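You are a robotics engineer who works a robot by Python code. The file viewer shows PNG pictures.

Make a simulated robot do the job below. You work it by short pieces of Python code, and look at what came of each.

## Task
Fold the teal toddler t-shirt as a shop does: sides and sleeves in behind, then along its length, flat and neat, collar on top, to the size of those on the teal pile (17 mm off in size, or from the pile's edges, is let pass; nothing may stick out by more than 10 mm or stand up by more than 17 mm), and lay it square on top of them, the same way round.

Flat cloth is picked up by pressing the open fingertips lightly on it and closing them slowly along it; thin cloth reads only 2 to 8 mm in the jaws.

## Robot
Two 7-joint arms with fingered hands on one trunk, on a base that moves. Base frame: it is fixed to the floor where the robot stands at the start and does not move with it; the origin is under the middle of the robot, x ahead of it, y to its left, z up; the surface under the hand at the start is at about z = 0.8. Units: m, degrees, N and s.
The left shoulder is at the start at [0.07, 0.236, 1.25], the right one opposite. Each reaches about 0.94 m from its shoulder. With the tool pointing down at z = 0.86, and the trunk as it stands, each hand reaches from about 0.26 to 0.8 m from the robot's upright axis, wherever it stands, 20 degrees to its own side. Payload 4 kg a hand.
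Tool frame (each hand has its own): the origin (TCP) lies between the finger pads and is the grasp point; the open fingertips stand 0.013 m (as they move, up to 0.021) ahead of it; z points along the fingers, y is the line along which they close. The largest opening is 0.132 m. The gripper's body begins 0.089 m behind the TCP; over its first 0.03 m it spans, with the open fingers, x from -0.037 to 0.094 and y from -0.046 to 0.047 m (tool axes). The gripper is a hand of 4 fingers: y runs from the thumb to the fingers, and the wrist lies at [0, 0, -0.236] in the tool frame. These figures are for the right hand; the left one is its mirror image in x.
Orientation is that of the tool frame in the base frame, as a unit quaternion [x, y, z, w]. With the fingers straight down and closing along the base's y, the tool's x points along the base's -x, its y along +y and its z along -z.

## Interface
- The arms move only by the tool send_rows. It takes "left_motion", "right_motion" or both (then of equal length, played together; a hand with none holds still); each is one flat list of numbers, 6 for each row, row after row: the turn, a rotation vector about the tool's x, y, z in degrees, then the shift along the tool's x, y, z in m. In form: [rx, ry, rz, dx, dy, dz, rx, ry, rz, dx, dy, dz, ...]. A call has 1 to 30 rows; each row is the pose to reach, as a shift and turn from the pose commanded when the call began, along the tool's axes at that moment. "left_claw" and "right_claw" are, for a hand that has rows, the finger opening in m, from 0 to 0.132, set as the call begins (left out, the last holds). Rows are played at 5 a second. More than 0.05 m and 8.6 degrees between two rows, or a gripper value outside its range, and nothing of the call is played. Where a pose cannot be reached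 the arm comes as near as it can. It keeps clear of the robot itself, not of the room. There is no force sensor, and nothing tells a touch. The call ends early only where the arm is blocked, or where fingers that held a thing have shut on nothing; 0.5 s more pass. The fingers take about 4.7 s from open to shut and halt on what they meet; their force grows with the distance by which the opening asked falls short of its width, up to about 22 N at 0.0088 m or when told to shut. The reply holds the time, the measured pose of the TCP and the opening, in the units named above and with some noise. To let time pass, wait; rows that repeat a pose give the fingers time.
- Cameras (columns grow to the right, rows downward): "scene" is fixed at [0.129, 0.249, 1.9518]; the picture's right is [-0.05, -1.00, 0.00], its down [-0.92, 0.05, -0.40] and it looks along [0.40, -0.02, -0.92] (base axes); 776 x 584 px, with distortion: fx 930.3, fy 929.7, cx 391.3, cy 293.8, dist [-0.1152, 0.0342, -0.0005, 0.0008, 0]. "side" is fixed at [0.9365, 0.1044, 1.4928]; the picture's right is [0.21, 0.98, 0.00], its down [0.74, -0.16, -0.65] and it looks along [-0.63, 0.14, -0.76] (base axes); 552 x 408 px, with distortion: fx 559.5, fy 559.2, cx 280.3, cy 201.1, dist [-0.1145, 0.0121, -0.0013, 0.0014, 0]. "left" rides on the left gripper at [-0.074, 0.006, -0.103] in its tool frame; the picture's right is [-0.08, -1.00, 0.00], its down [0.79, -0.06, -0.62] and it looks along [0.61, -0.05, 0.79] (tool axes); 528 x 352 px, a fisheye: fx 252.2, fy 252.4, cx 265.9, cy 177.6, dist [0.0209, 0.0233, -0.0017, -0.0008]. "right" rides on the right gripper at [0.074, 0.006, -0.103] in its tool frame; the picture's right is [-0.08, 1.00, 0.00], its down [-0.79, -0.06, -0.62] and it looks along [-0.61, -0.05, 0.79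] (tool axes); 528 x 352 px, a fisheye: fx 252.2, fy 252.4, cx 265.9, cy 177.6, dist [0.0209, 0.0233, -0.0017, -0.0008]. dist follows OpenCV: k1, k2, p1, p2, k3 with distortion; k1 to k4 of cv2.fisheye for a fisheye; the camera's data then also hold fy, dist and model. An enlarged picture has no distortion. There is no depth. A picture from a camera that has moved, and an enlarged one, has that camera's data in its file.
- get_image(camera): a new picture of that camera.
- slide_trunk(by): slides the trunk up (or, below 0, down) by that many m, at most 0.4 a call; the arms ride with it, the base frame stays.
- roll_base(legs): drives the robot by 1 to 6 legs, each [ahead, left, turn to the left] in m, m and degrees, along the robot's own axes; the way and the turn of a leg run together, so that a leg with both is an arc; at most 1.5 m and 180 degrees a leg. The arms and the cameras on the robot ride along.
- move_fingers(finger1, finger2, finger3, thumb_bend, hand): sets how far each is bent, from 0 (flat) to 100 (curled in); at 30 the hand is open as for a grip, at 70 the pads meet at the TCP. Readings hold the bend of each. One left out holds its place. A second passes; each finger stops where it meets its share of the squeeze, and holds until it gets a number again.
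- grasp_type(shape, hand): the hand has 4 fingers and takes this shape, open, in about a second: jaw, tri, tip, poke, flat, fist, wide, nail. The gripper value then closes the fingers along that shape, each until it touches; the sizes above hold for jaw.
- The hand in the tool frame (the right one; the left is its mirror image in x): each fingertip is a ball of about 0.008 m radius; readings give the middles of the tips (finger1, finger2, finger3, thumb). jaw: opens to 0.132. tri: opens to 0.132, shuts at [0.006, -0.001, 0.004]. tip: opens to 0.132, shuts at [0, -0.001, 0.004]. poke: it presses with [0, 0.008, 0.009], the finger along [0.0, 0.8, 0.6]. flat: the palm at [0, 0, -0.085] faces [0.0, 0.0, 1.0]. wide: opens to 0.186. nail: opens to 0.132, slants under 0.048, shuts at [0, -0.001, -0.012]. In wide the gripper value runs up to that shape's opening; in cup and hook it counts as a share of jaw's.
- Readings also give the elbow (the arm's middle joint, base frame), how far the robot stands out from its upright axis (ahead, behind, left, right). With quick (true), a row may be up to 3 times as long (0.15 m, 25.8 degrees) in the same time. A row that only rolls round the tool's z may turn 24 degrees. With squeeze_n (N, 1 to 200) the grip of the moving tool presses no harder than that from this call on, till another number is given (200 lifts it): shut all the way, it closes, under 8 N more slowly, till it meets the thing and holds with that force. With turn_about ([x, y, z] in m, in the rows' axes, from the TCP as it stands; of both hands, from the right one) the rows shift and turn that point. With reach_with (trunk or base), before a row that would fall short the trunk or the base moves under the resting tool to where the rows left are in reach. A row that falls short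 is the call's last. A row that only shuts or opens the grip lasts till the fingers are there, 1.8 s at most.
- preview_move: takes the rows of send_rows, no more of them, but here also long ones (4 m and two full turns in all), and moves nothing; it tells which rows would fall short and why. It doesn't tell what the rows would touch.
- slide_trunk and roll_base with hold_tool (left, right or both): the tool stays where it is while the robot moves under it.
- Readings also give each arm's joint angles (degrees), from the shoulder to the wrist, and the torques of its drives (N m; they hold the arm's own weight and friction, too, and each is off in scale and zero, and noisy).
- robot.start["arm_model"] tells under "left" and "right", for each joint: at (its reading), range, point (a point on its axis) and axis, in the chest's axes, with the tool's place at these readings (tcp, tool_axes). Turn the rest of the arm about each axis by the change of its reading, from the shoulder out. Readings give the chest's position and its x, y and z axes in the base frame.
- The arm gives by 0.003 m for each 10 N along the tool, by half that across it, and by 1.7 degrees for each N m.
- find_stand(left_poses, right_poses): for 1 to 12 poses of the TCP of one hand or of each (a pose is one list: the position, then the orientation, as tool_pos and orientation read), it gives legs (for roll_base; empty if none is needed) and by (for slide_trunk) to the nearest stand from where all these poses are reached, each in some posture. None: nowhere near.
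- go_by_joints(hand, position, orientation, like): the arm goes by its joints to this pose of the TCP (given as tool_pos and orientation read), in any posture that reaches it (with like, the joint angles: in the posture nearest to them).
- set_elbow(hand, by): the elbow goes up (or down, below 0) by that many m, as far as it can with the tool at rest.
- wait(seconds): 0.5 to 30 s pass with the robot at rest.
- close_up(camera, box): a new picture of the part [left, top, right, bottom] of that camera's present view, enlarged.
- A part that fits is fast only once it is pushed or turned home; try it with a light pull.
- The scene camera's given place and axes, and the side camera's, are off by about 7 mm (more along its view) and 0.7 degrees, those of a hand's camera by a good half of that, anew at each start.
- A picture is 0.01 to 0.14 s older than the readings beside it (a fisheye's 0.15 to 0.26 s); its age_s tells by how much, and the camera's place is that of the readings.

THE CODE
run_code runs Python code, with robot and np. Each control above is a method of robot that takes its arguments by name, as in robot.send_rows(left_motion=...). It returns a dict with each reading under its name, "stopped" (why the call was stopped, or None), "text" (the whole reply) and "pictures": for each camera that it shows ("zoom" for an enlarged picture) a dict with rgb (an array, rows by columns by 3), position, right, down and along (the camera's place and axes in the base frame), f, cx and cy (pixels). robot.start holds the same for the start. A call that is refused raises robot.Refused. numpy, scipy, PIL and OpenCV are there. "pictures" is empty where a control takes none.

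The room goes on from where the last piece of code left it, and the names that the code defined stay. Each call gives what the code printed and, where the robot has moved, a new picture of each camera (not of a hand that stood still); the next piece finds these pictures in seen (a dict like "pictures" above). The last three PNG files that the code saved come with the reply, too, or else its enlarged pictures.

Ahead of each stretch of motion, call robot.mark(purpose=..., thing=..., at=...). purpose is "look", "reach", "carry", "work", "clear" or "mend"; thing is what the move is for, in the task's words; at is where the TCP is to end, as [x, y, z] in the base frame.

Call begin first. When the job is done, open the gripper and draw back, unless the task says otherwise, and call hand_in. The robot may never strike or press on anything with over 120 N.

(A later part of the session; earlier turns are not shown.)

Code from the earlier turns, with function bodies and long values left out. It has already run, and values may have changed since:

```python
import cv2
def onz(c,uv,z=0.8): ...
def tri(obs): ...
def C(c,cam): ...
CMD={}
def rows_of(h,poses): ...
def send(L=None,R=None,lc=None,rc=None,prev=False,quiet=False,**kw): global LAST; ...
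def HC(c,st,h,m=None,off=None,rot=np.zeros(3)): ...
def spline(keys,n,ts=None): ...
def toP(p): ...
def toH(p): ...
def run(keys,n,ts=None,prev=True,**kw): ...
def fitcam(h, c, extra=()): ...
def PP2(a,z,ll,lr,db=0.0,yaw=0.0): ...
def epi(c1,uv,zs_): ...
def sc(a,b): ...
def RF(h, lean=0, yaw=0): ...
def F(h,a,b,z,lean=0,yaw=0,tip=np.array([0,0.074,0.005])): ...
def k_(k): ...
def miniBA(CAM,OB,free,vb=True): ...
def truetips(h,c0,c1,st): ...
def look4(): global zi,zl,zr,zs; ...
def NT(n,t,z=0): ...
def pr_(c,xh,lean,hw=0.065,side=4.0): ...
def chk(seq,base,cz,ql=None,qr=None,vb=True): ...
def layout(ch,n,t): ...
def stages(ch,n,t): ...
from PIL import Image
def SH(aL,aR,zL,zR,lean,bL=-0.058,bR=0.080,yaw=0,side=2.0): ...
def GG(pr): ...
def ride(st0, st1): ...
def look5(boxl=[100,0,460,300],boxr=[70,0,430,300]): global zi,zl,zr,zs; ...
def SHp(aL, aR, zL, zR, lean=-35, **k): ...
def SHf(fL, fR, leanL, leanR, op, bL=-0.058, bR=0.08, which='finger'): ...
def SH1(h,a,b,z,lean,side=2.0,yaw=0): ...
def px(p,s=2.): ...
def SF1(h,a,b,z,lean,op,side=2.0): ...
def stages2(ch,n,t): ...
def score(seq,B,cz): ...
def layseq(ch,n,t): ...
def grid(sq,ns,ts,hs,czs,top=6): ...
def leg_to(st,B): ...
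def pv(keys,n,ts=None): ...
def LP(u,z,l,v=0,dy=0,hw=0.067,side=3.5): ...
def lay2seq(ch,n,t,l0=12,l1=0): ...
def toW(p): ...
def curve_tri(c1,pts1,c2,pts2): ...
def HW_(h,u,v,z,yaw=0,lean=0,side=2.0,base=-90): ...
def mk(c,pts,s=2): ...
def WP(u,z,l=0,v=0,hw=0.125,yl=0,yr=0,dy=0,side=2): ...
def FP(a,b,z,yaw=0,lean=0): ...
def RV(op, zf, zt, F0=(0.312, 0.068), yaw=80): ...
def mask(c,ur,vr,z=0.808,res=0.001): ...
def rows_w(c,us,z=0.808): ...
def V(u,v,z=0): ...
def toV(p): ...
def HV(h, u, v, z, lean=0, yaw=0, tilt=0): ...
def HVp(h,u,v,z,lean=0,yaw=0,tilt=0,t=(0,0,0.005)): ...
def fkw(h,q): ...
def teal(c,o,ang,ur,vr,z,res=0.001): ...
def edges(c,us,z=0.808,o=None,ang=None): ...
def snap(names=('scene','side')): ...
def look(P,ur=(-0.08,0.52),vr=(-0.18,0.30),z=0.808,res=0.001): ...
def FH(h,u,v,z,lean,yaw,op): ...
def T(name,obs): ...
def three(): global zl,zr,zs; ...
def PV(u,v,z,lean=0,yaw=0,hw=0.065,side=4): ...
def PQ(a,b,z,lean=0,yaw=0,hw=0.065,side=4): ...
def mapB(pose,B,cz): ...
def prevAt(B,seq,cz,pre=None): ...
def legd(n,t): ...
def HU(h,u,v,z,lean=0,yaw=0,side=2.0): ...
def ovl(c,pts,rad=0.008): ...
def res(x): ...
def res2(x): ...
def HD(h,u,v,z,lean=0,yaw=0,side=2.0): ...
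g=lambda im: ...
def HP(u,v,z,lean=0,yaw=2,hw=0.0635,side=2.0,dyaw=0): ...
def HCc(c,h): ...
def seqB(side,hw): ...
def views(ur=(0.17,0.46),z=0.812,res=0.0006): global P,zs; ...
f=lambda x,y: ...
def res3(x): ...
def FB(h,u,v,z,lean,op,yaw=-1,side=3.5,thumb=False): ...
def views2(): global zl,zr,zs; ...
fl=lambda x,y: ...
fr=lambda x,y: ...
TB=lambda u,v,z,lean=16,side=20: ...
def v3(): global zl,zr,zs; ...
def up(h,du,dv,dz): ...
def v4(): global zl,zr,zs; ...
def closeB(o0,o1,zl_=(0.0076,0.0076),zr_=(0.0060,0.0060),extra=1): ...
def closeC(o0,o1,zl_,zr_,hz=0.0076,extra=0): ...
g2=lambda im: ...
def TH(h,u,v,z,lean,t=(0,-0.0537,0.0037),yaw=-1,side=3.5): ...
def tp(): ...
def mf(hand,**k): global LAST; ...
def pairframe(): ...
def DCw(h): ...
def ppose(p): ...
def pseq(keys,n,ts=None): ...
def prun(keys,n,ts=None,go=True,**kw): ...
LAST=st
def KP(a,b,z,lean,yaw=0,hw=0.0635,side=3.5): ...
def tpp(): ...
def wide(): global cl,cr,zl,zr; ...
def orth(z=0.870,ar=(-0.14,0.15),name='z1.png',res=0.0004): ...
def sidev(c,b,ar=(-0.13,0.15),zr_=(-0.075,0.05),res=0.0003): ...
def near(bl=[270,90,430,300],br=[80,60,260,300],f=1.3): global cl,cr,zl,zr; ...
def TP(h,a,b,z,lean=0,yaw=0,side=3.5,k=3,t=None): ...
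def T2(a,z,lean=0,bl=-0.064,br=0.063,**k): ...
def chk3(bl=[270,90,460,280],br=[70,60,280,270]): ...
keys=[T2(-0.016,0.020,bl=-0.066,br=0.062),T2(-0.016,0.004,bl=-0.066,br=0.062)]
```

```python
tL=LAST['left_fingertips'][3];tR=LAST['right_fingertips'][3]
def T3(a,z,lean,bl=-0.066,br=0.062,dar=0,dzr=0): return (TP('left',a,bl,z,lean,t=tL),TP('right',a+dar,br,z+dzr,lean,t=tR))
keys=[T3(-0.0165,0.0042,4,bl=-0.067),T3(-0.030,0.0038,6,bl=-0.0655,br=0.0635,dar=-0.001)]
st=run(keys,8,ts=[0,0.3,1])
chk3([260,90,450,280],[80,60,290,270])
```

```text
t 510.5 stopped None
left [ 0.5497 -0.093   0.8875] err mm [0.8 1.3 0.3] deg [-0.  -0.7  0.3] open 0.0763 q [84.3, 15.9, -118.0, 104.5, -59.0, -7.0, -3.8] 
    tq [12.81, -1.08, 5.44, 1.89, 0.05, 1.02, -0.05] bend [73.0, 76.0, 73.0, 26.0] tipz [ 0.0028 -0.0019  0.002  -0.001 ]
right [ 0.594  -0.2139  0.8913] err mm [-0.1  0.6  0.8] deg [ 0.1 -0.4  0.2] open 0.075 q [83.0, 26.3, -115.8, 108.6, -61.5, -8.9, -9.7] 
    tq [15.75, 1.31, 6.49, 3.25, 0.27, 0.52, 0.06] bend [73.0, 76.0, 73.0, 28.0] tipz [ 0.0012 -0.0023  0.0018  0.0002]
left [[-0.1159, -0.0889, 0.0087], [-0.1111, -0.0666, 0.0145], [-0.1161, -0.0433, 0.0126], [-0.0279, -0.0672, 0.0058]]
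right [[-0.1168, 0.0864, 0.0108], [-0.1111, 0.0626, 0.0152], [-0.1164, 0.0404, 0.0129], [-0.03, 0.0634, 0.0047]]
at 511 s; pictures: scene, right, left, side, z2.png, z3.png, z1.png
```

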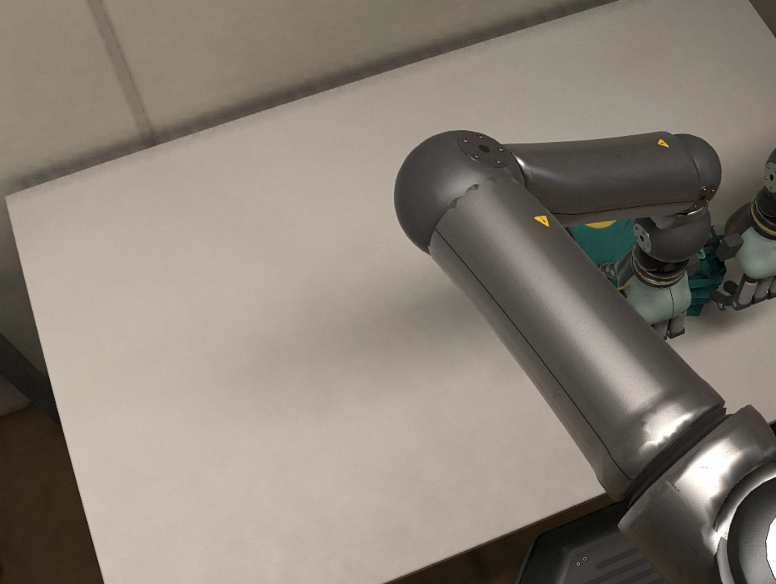

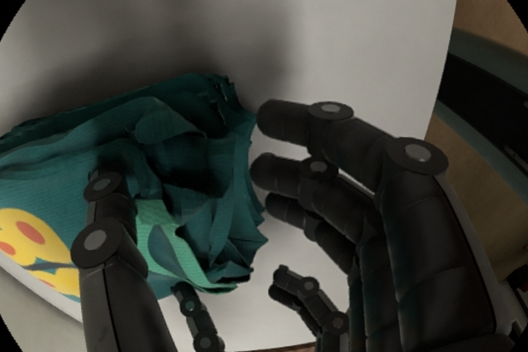

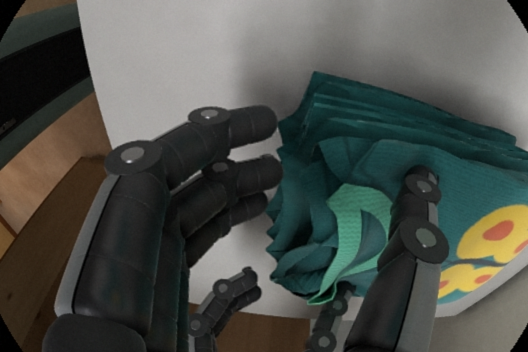

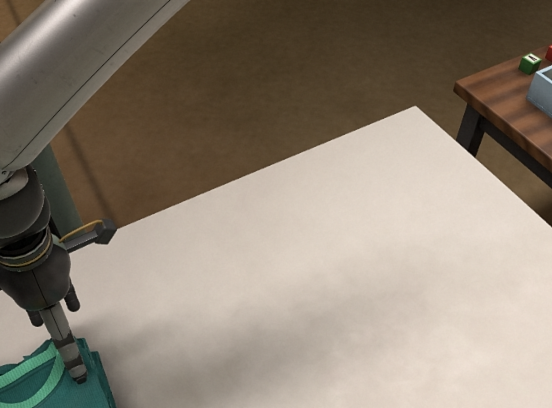

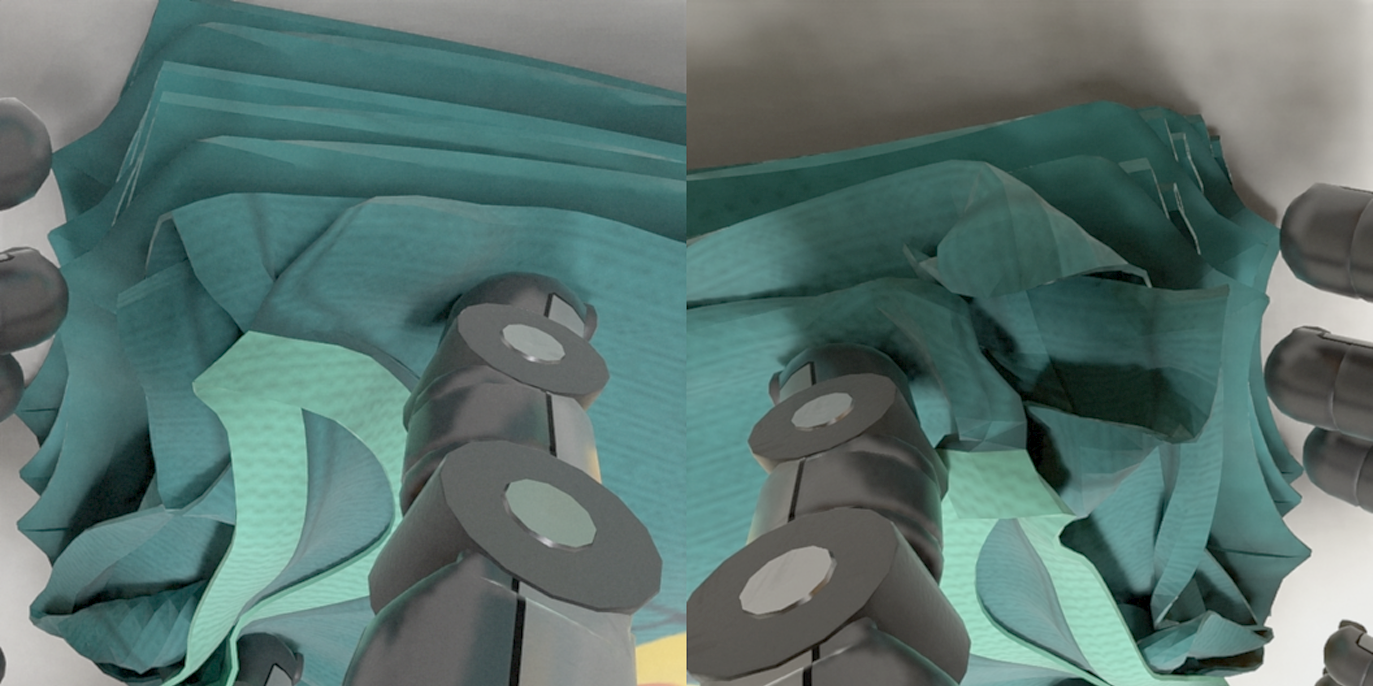

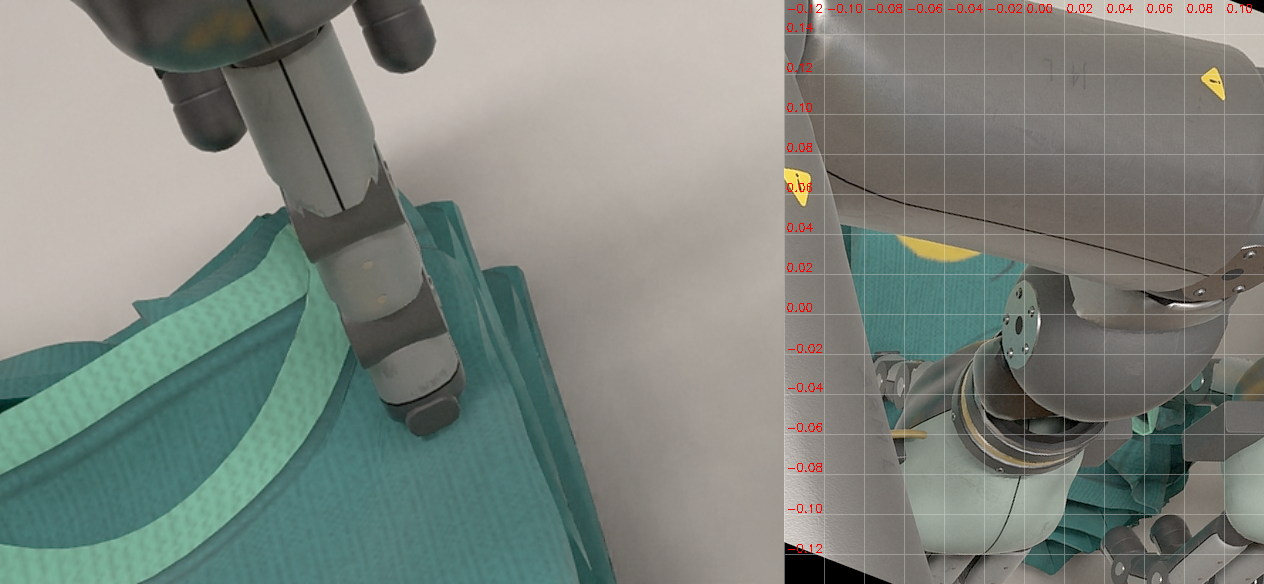

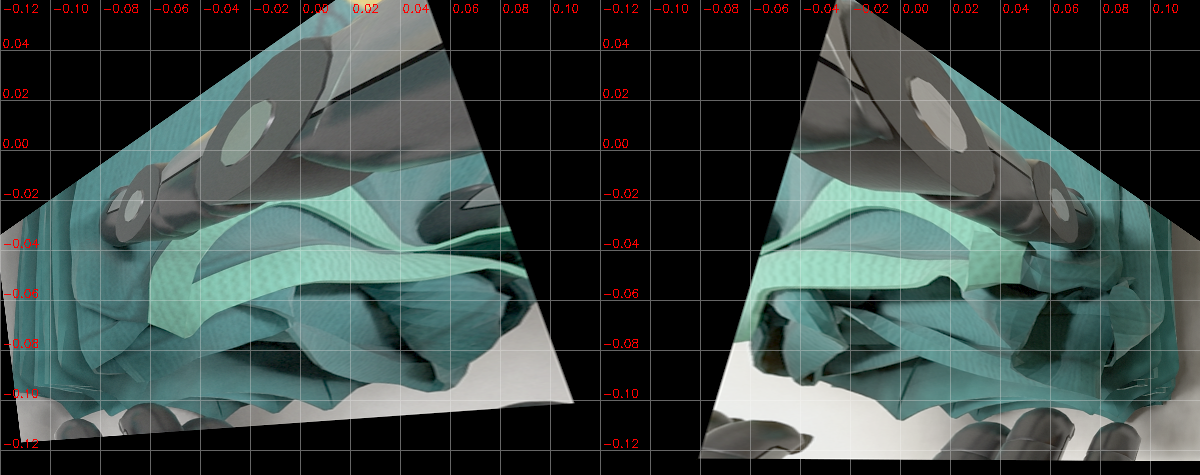

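```python
keys=[T3(-0.029,0.022,6,bl=-0.0655,br=0.0635),(TP('left',-0.030,-0.066,0.045,3,t=tL),TP('right',-0.020,0.080,0.042,3,t=tR))]
robot.mark(purpose='reach',thing='teal t-shirt, right hem corner',at=[float(x) for x in keys[-1][1][0]])
st=run(keys,7)
chk3([250,90,440,280],[100,60,270,230])
```

```text
t 512.5 stopped None
left [ 0.5487 -0.0933  0.9234] err mm [ 0.2  0.6 -0.6] deg [-0.2  0.2  0.3] open 0.0735 q [88.0, 17.0, -115.8, 110.3, -61.9, -7.7, 0.6] 
    tq [14.65, -0.99, 6.36, 0.87, 0.13, 0.2, -0.03] bend [73.0, 76.0, 73.0, 28.0] tipz [ 0.0028 -0.0019  0.002   0.0006]
right [ 0.6088 -0.2264  0.9244] err mm [-0.5  0.6  0.1] deg [-0.1  0.   0. ] open 0.0735 q [87.7, 29.7, -115.6, 113.6, -63.0, -8.8, -8.2] 
    tq [16.6, 0.66, 7.36, 2.22, 0.34, 0.1, 0.07] bend [73.0, 76.0, 73.0, 29.0] tipz [ 0.0012 -0.0023  0.0018  0.0012]
left [[-0.1168, -0.0889, 0.0446], [-0.1122, -0.0666, 0.0504], [-0.1171, -0.0433, 0.0483], [-0.0312, -0.0673, 0.0433]]
right [[-0.1064, 0.1028, 0.0438], [-0.1009, 0.079, 0.0484], [-0.1061, 0.0568, 0.0459], [-0.0209, 0.0801, 0.0405]]
at 512 s; pictures: scene, right, left, side, z2.png, z3.png, z1.png
```

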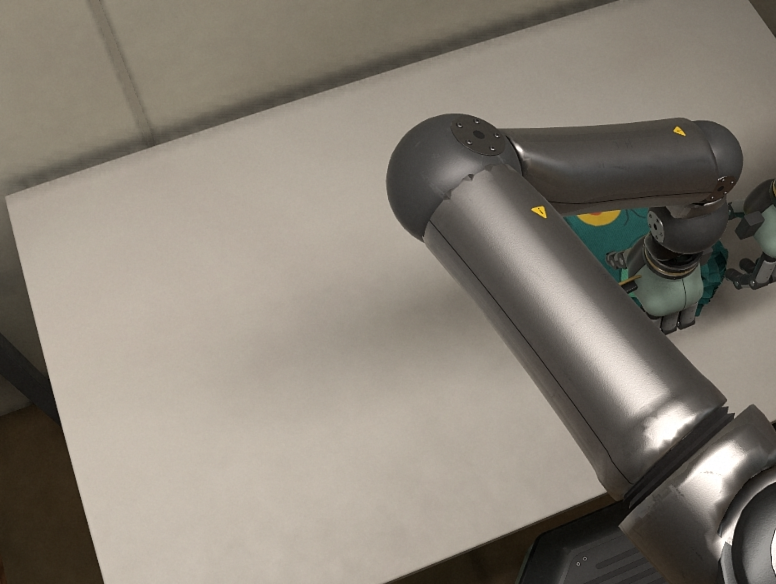

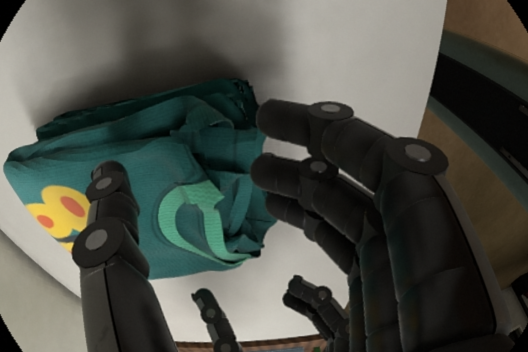

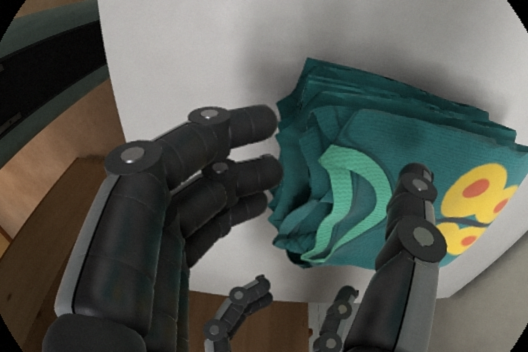

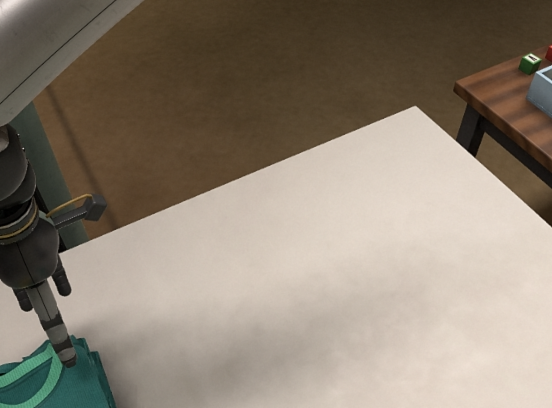

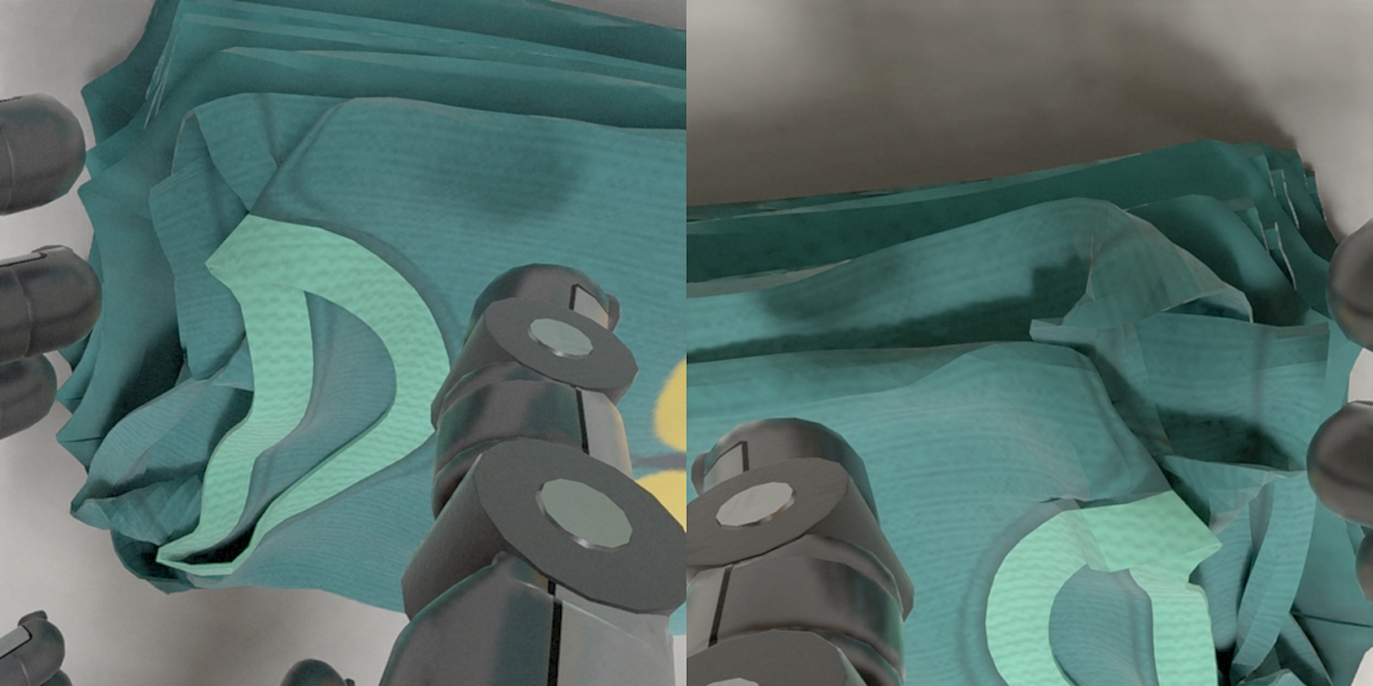

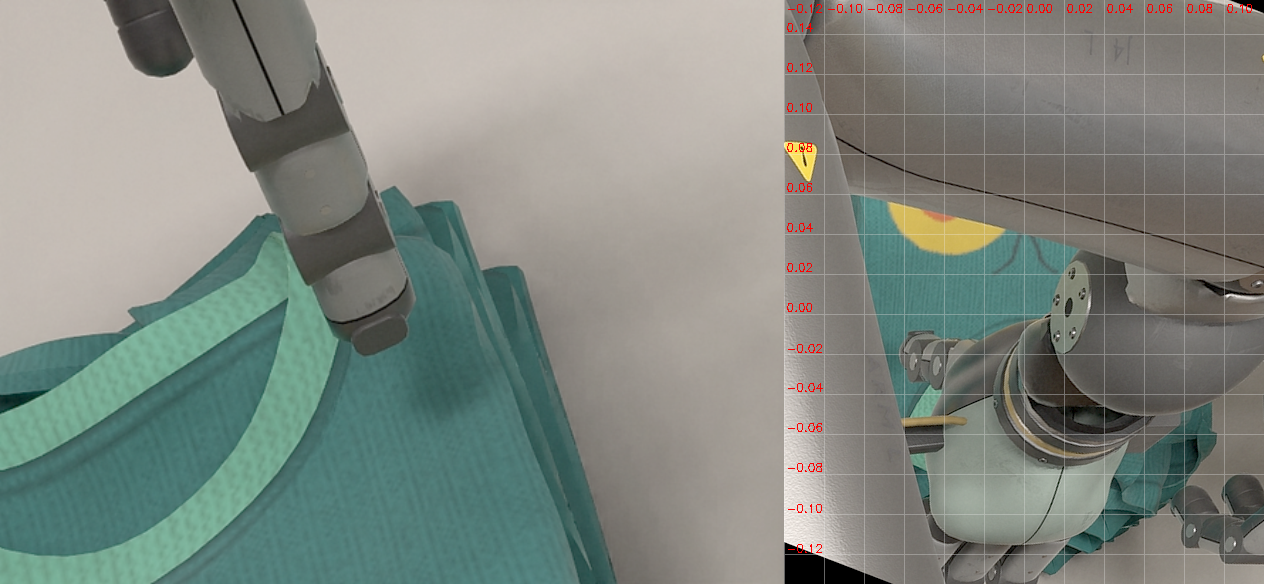

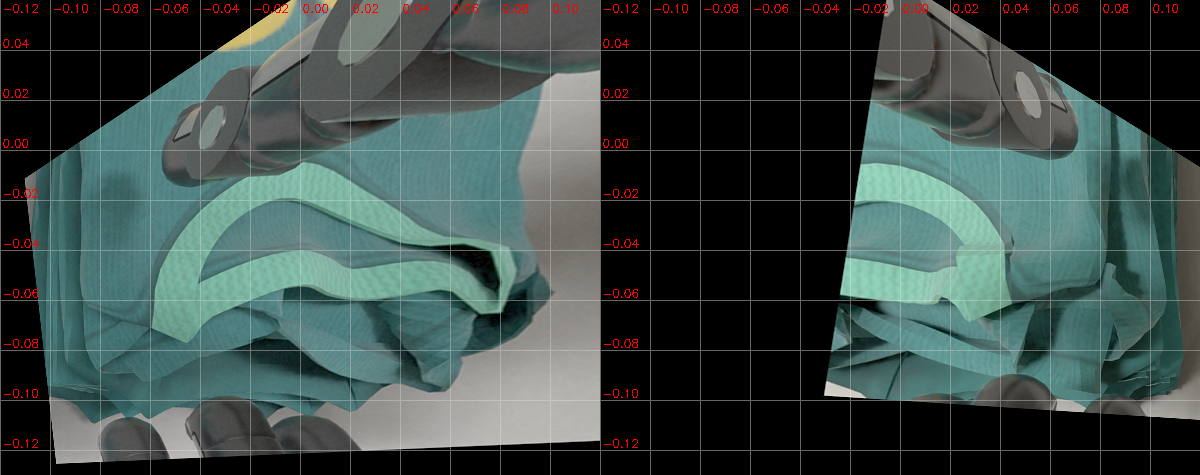

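```python
zr=robot.close_up(camera='right',box=[150,75,280,205])['pictures']['zoom'];cr=HC(zr,LAST,'right')
zl=robot.close_up(camera='left',box=[260,185,350,275])['pictures']['zoom'];cl=HC(zl,LAST,'left')
zs=robot.close_up(camera='scene',box=[670,220,770,320])['pictures']['zoom'];cs=C(zs,'scene')
def gg(im,k=0.6): 
    x=(im/255.)**k;x=(x-np.percentile(x,0.5))/(np.percentile(x,99.5)-np.percentile(x,0.5));return (np.clip(x,0,1)*255).astype(np.uint8)
Image.fromarray(cv2.resize(gg(zr['rgb']),None,fx=1.5,fy=1.5,interpolation=cv2.INTER_CUBIC)).save('z1.png')
Image.fromarray(cv2.resize(gg(zl['rgb']),None,fx=1.5,fy=1.5,interpolation=cv2.INTER_CUBIC)).save('z2.png')
Image.fromarray(gg(zs['rgb'])).save('z3.png')
print(toP(cr['position']),toP(cl['position']))
```

```text
[-0.101   0.154   0.1405] [-0.1116 -0.1439  0.145 ]
at 512 s; pictures: z1.png, z2.png, z3.png
```

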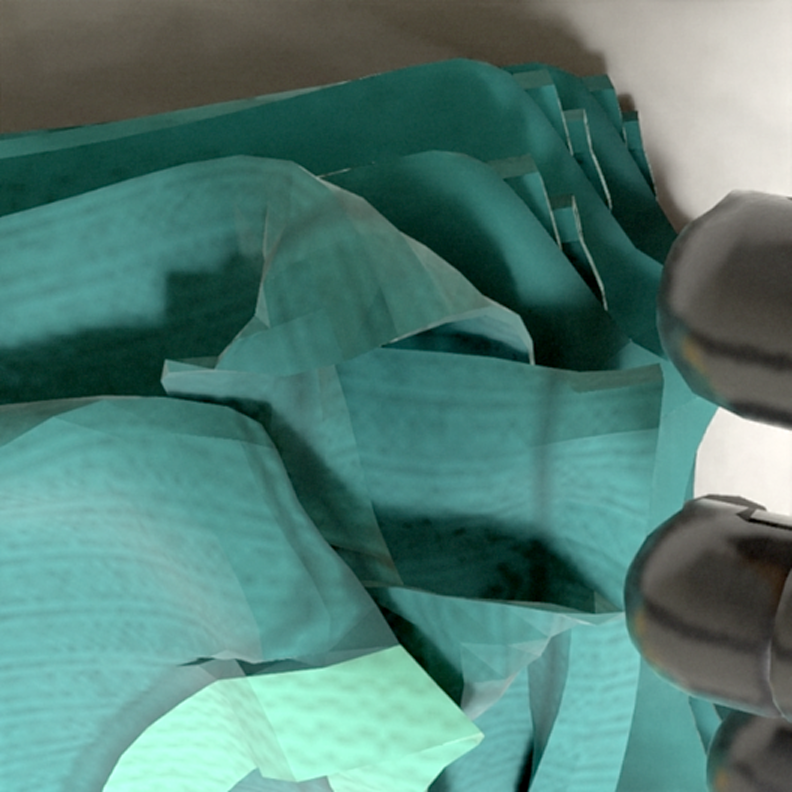

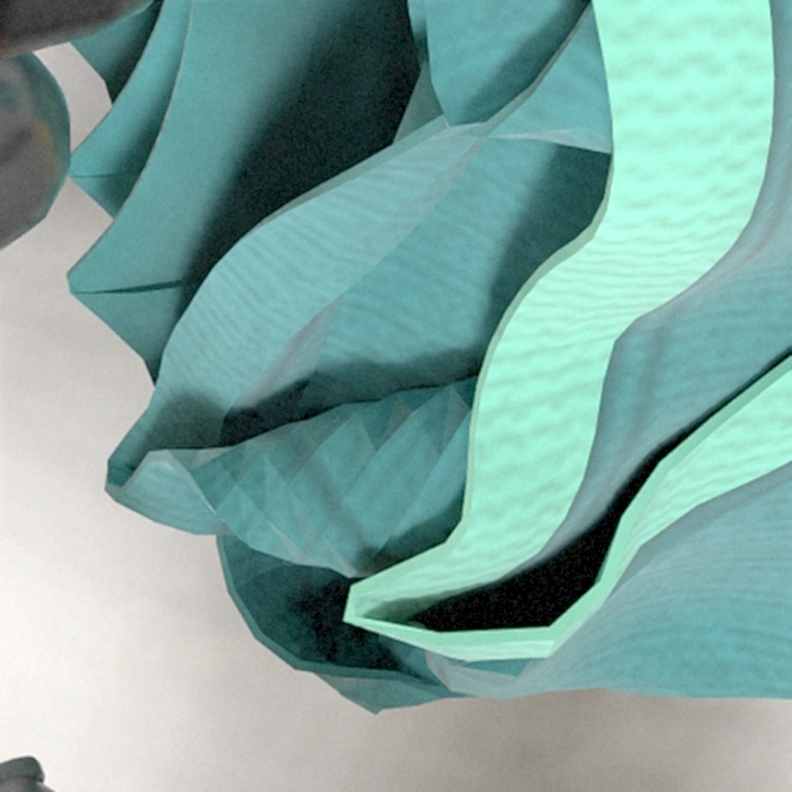

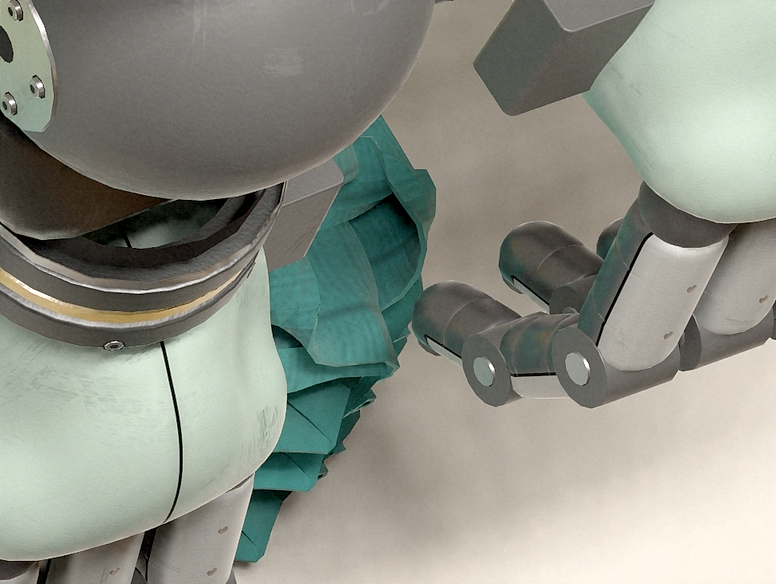

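```python
def t2(obs):
    p,e=tri(obs);print(np.round(toP(p),4),e)
k=1/1.5
print('ear point');t2([(cr,(165*k,372*k)),(cl,(445*k,695*k))]);t2([(cr,(165*k,372*k)),(cs,(385,167))]);t2([(cr,(165*k,372*k)),(cs,(381,117))])
print('rim mid');t2([(cr,(400*k,340*k)),(cl,(265*k,645*k))]);t2([(cr,(400*k,340*k)),(cs,(420,235))])
print('collar tip R');t2([(cr,(482*k,737*k)),(cl,(347*k,615*k))])
print('channel end');t2([(cr,(660*k,367*k)),(cs,(398,368))]);t2([(cr,(660*k,367*k)),(cl,(106*k,485*k))])
print('flap fin');t2([(cr,(570*k,615*k)),(cl,(350*k,575*k))])
for z in (0,0.01,0.02,0.03):
    print(z,[np.round(toP(onz(cr,[(u*k,v*k)],0.874+z)[0])[:2],4) for u,v in [(165,372),(260,160),(525,325),(255,420),(400,648)]])
```

```text
ear point
[-0.0495  0.0877  0.0168] [array([ 9.7, -3. ]), array([7.2, 3.7])]
[-0.0522  0.0872  0.0157] [array([30.6, -5.9]), array([ -5.7, -19.3])]
[-0.048   0.0888  0.0197] [array([-7.5,  1.5]), array([1.1, 4.4])]
rim mid
[-0.0722  0.0865  0.0131] [array([ 7.4, -1.8]), array([5.9, 2. ])]
[-0.0723  0.0865  0.0127] [array([ 8.8, -2.6]), array([-3.1, -5.8])]
collar tip R
[-0.0723  0.046   0.0314] [array([-5.4,  1.7]), array([-6., -2.])]
channel end
[-0.097   0.0725 -0.0005] [array([ 0.6, -0.3]), array([-0.6, -0.6])]
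[-0.096   0.0733  0.0011] [array([-5. ,  0.8]), array([-4.8, -0.5])]
flap fin
[-0.0768  0.0528  0.0216] [array([-41.5,  12.3]), array([-44.6, -10.9])]
0 [array([-0.0406,  0.0782]), array([-0.0583,  0.1013]), array([-0.0822,  0.0798]), array([-0.0488,  0.0709]), array([-0.0575,  0.0336])]
0.01 [array([-0.0449,  0.0836]), array([-0.0614,  0.105 ]), array([-0.0836,  0.0851]), array([-0.0525,  0.0768]), array([-0.0606,  0.0422])]
0.02 [array([-0.0492,  0.089 ]), array([-0.0644,  0.1088]), array([-0.0849,  0.0904]), array([-0.0562,  0.0827]), array([-0.0637,  0.0507])]
0.03 [array([-0.0535,  0.0944]), array([-0.0675,  0.1126]), array([-0.0862,  0.0957]), array([-0.06  ,  0.0886]), array([-0.0668,  0.0593])]
at 512 s; pictures: none, as the robot has not moved
```

```python
def run1(h,keys,n,ts=None,**kw):
    P=spline([CMD[h]]+keys,n,ts)
    o=robot.preview_move(**{h+'_motion':rows_of(h,P)})
    if 'every row is in reach' not in o['text']: print(o['text']);return None
    return send(**{('L' if h=='left' else 'R'):P},**kw)
tR=LAST['right_fingertips'][3]
R_=lambda a,b,z,lean=2,**k: TP('right',a,b,z,lean,t=tR,**k)
keys=[R_(-0.030,0.094,0.026),R_(-0.036,0.095,0.012),R_(-0.064,0.091,0.008),R_(-0.078,0.074,0.006)]
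robot.mark(purpose='work',thing='teal t-shirt, tucking the right hem corner in',at=[float(x) for x in keys[-1][0]])
st=run1('right',keys,16)
def rc(br=[70,50,260,240]):
    global zr,zl,zs,cr,cl,cs
    zr=robot.close_up(camera='right',box=br)['pictures']['zoom'];cr=HC(zr,LAST,'right')
    zl=robot.close_up(camera='left',box=[250,170,370,290])['pictures']['zoom'];cl=HC(zl,LAST,'left')
    zs=robot.close_up(camera='scene',box=[670,220,770,320])['pictures']['zoom'];cs=C(zs,'scene')
    Image.fromarray(cv2.resize(np.hstack([gg(zl['rgb']),gg(zr['rgb'])]),None,fx=1.3,fy=1.3,interpolation=cv2.INTER_CUBIC)).save('z1.png')
    Image.fromarray(gg(zs['rgb'])).save('z3.png')
    tpp()
rc()
```

```text
t 516.2 stopped None
left [ 0.5487 -0.0934  0.9237] err mm [ 0.2  0.5 -0.3] deg [-0.2  0.2  0.2] open 0.0735 q [88.0, 17.0, -115.8, 110.3, -62.0, -7.7, 0.6] 
    tq [14.23, -0.17, 6.11, 0.84, 0.27, 0.06, -0.09] bend [73.0, 76.0, 73.0, 28.0] tipz [ 0.0028 -0.0019  0.002   0.0006]
right [ 0.5523 -0.2375  0.8887] err mm [-0.2  0.5  0.4] deg [-0.   0.2  0. ] open 0.0735 q [81.5, 28.7, -117.8, 119.0, -61.2, -19.5, -3.3] 
    tq [15.94, 1.53, 6.99, 3.91, 0.39, 0.25, 0.03] bend [73.0, 76.0, 73.0, 29.0] tipz [ 0.0012 -0.0023  0.0018  0.0012]
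left [[-0.1168, -0.0888, 0.0449], [-0.1122, -0.0665, 0.0507], [-0.1172, -0.0432, 0.0486], [-0.0312, -0.067, 0.0436]]
right [[-0.1636, 0.0961, 0.008], [-0.1581, 0.0723, 0.0128], [-0.1632, 0.0501, 0.0102], [-0.078, 0.0735, 0.0062]]
at 516 s; pictures: scene, right, side, z1.png, z3.png
```

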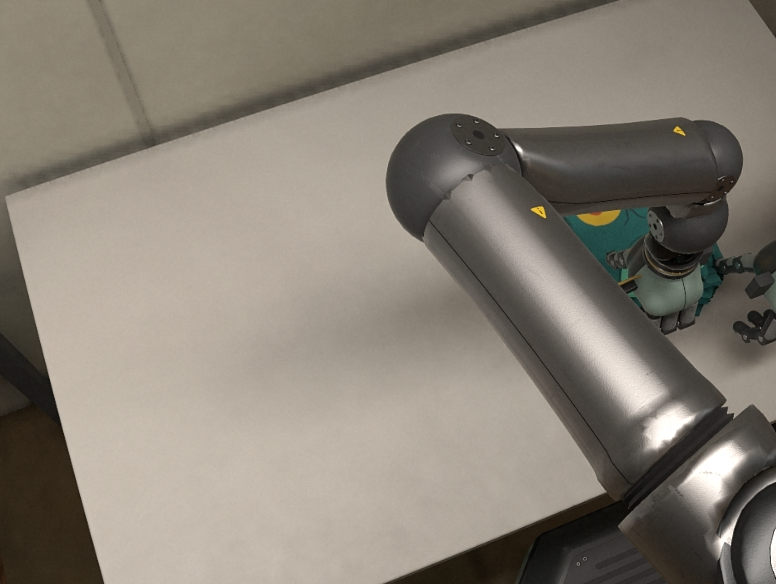

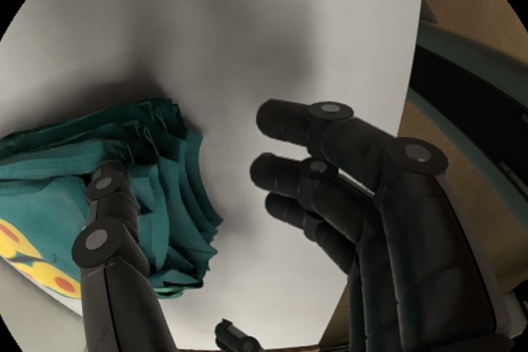

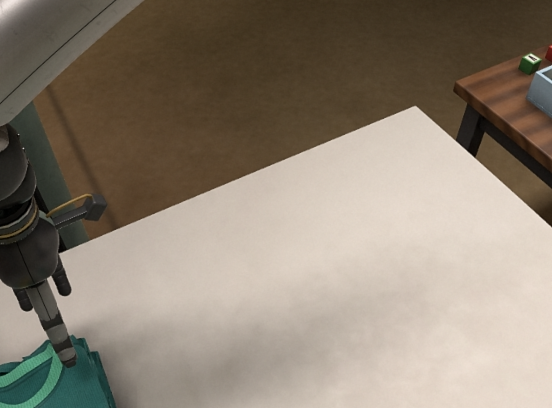

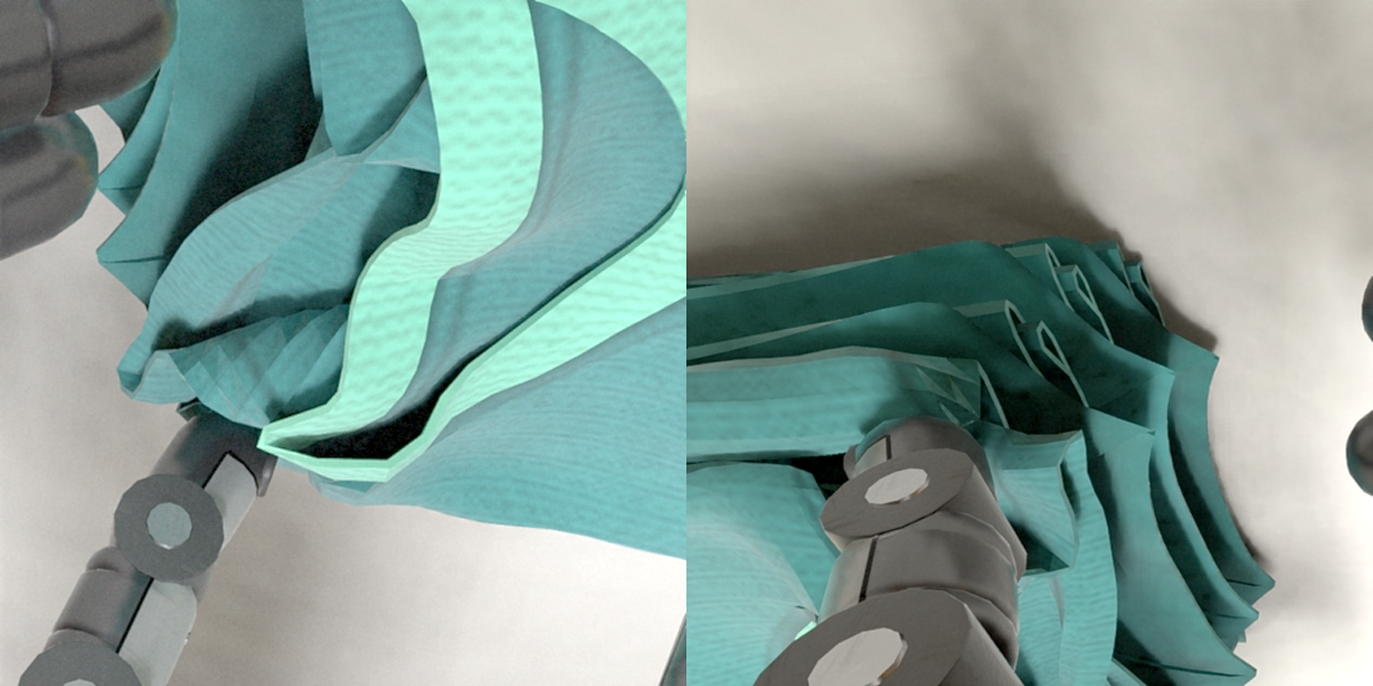

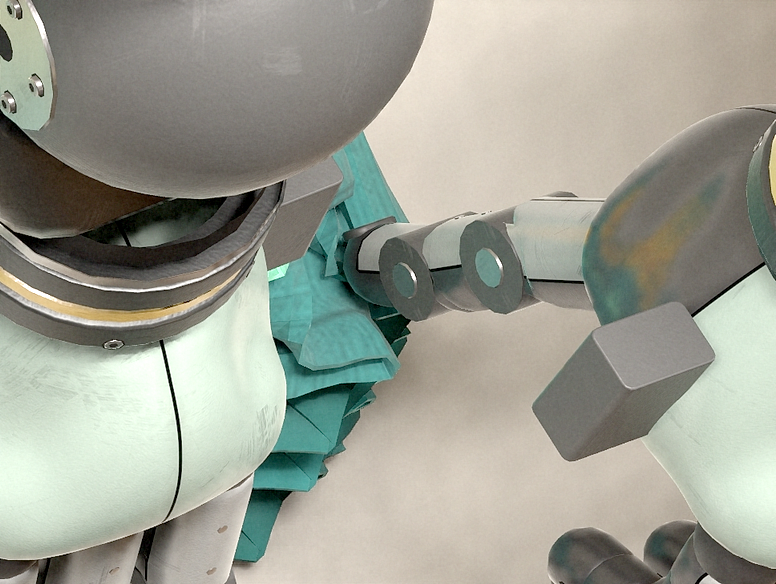

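```python
keys=[R_(-0.084,0.058,0.006,side=6),R_(-0.088,0.056,0.020,side=6),R_(-0.075,0.062,0.045,side=4)]
robot.mark(purpose='work',thing='teal t-shirt, tucking the right hem corner in',at=[float(x) for x in keys[-1][0]])
st=run1('right',keys,12,ts=[0,0.4,0.65,1])
rc([60,60,250,250])
```

```text
t 519.0 stopped None
left [ 0.5487 -0.0934  0.9237] err mm [ 0.2  0.5 -0.3] deg [-0.2  0.2  0.2] open 0.0735 q [88.0, 17.0, -115.7, 110.4, -62.0, -7.7, 0.6] 
    tq [14.18, -0.37, 6.12, 0.9, 0.25, 0.08, -0.08] bend [73.0, 76.0, 73.0, 28.0] tipz [ 0.0028 -0.0019  0.002   0.0006]
right [ 0.5514 -0.2253  0.9282] err mm [-0.3  0.4  0.9] deg [0.3 0.3 0. ] open 0.0735 q [86.1, 28.2, -115.2, 122.8, -64.0, -15.4, 1.4] 
    tq [16.09, 0.54, 7.07, 2.98, 0.34, 0.17, 0.01] bend [73.0, 76.0, 73.0, 29.0] tipz [ 0.0012 -0.0023  0.0018  0.0012]
left [[-0.1168, -0.0888, 0.0449], [-0.1122, -0.0665, 0.0507], [-0.1172, -0.0432, 0.0486], [-0.0312, -0.067, 0.0436]]
right [[-0.1607, 0.0842, 0.0471], [-0.1553, 0.0604, 0.0523], [-0.1604, 0.0382, 0.05], [-0.0751, 0.0615, 0.0456]]
at 519 s; pictures: scene, right, side, z1.png, z3.png
```

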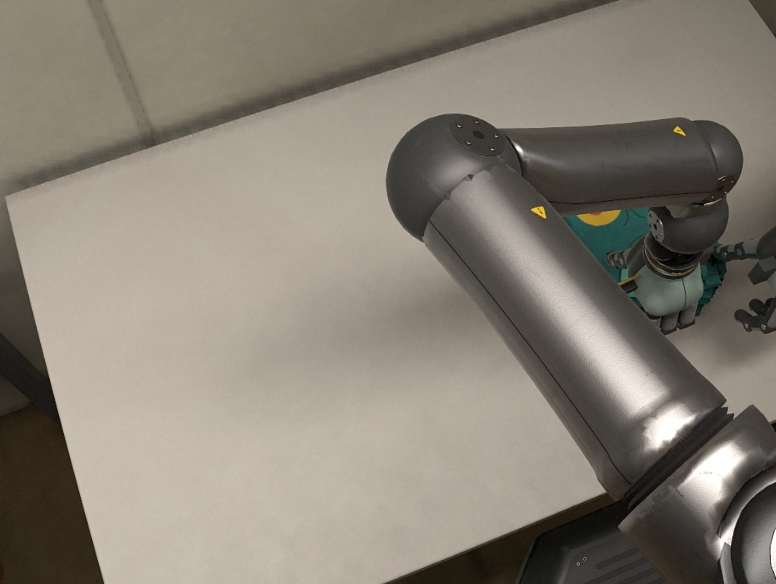

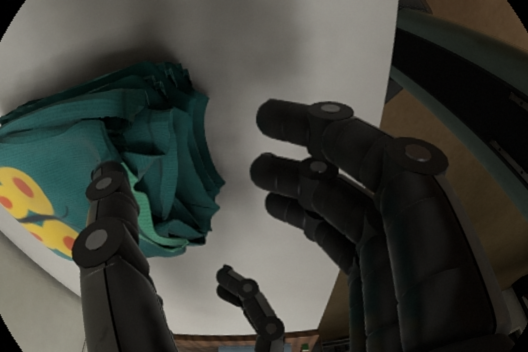

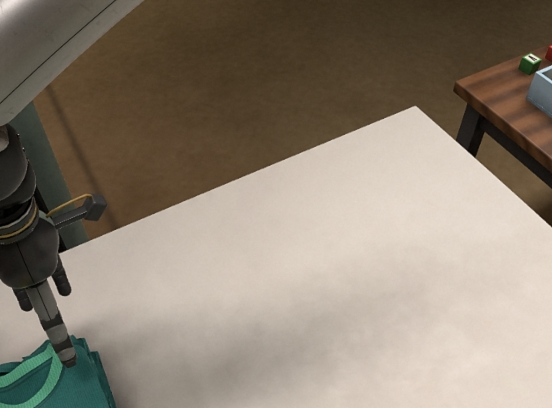

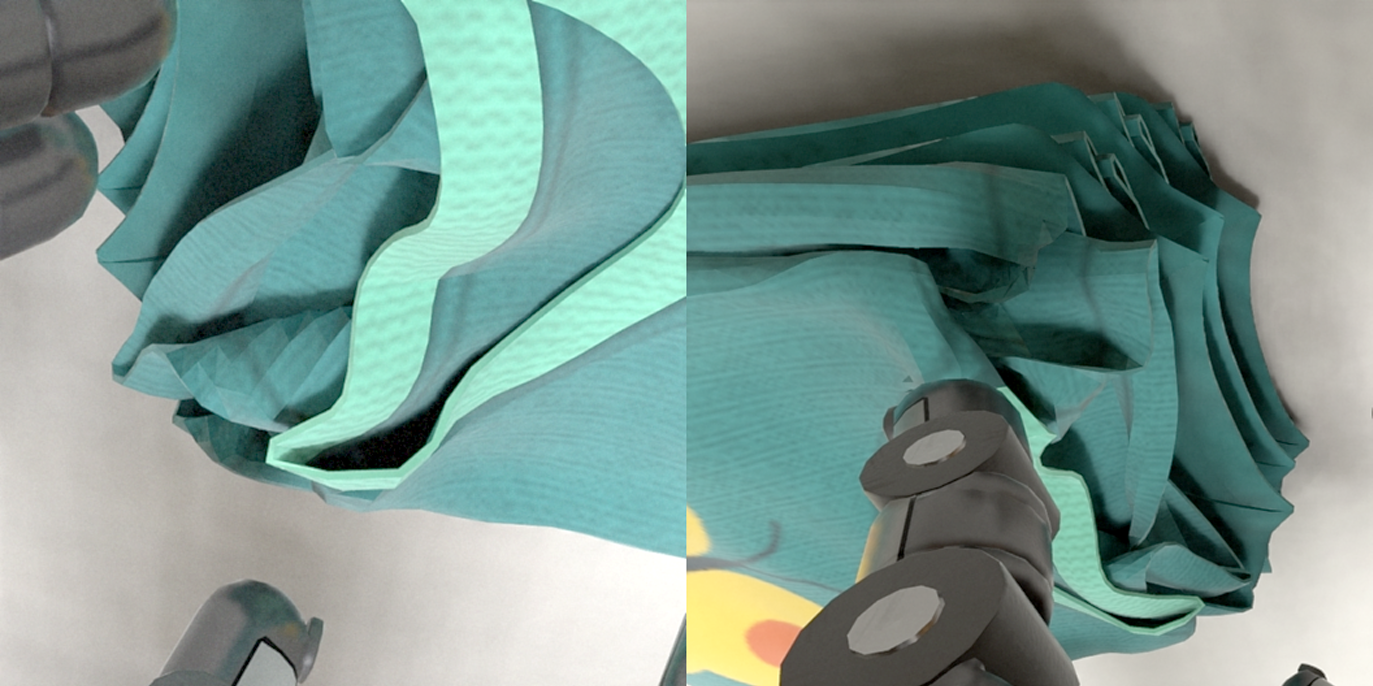

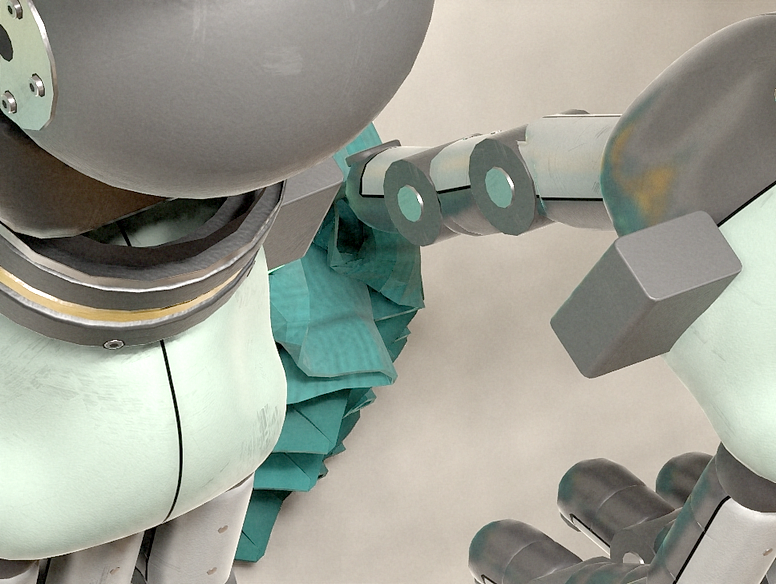

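```python
tF=(0,0.003,0.0015)
def F2(h,a,b,z,lean=-22,yaw=10,side=4): return TP(h,a,b,z,lean,yaw=(-yaw if h=='left' else yaw),side=side,t=tF)
keys=[(F2('left',-0.112,-0.060,0.052,-10,5),F2('right',-0.125,0.058,0.054,-10,5)),(F2('left',-0.104,-0.057,0.044),F2('right',-0.100,0.054,0.044))]
robot.mark(purpose='reach',thing='teal t-shirt, collar',at=[float(x) for x in keys[-1][1][0]])
for h in ('left','right'): mf(h,finger1=20,finger3=20,finger2=73,thumb_bend=42)
st=run(keys,12)
chk3([200,70,400,270],[130,60,340,270])
```

```text
t 524.6 stopped None
left [ 0.563  -0.098   0.9208] err mm [-0.   1.1 -0.5] deg [ 0.1 -0.   0.2] open 0.1274 q [87.4, 13.7, -123.1, 121.9, -58.3, -41.6, 1.1] 
    tq [12.76, 0.24, 5.42, 1.74, 0.22, -0.48, -0.07] bend [21.0, 73.0, 20.0, 43.0] tipz [-0.0005  0.0015 -0.0002  0.0041]
right [ 0.6058 -0.2     0.9249] err mm [-0.3  0.1  0.2] deg [-0.1  0.3 -0.2] open 0.1268 q [84.4, 28.3, -119.9, 126.0, -57.3, -43.8, -10.6] 
    tq [15.9, 1.62, 6.77, 4.04, 0.61, -0.23, -0.04] bend [20.0, 73.0, 20.0, 44.0] tipz [0.0017 0.002  0.0002 0.0039]
left [[-0.1739, -0.0941, 0.0134], [-0.1025, -0.0584, 0.0439], [-0.1839, -0.0486, 0.0157], [-0.0485, -0.0485, 0.0634]]
right [[-0.17, 0.0892, 0.0125], [-0.1001, 0.0535, 0.0438], [-0.1792, 0.0442, 0.017], [-0.046, 0.0441, 0.0636]]
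at 525 s; pictures: scene, right, left, side, z2.png, z3.png, z1.png
```

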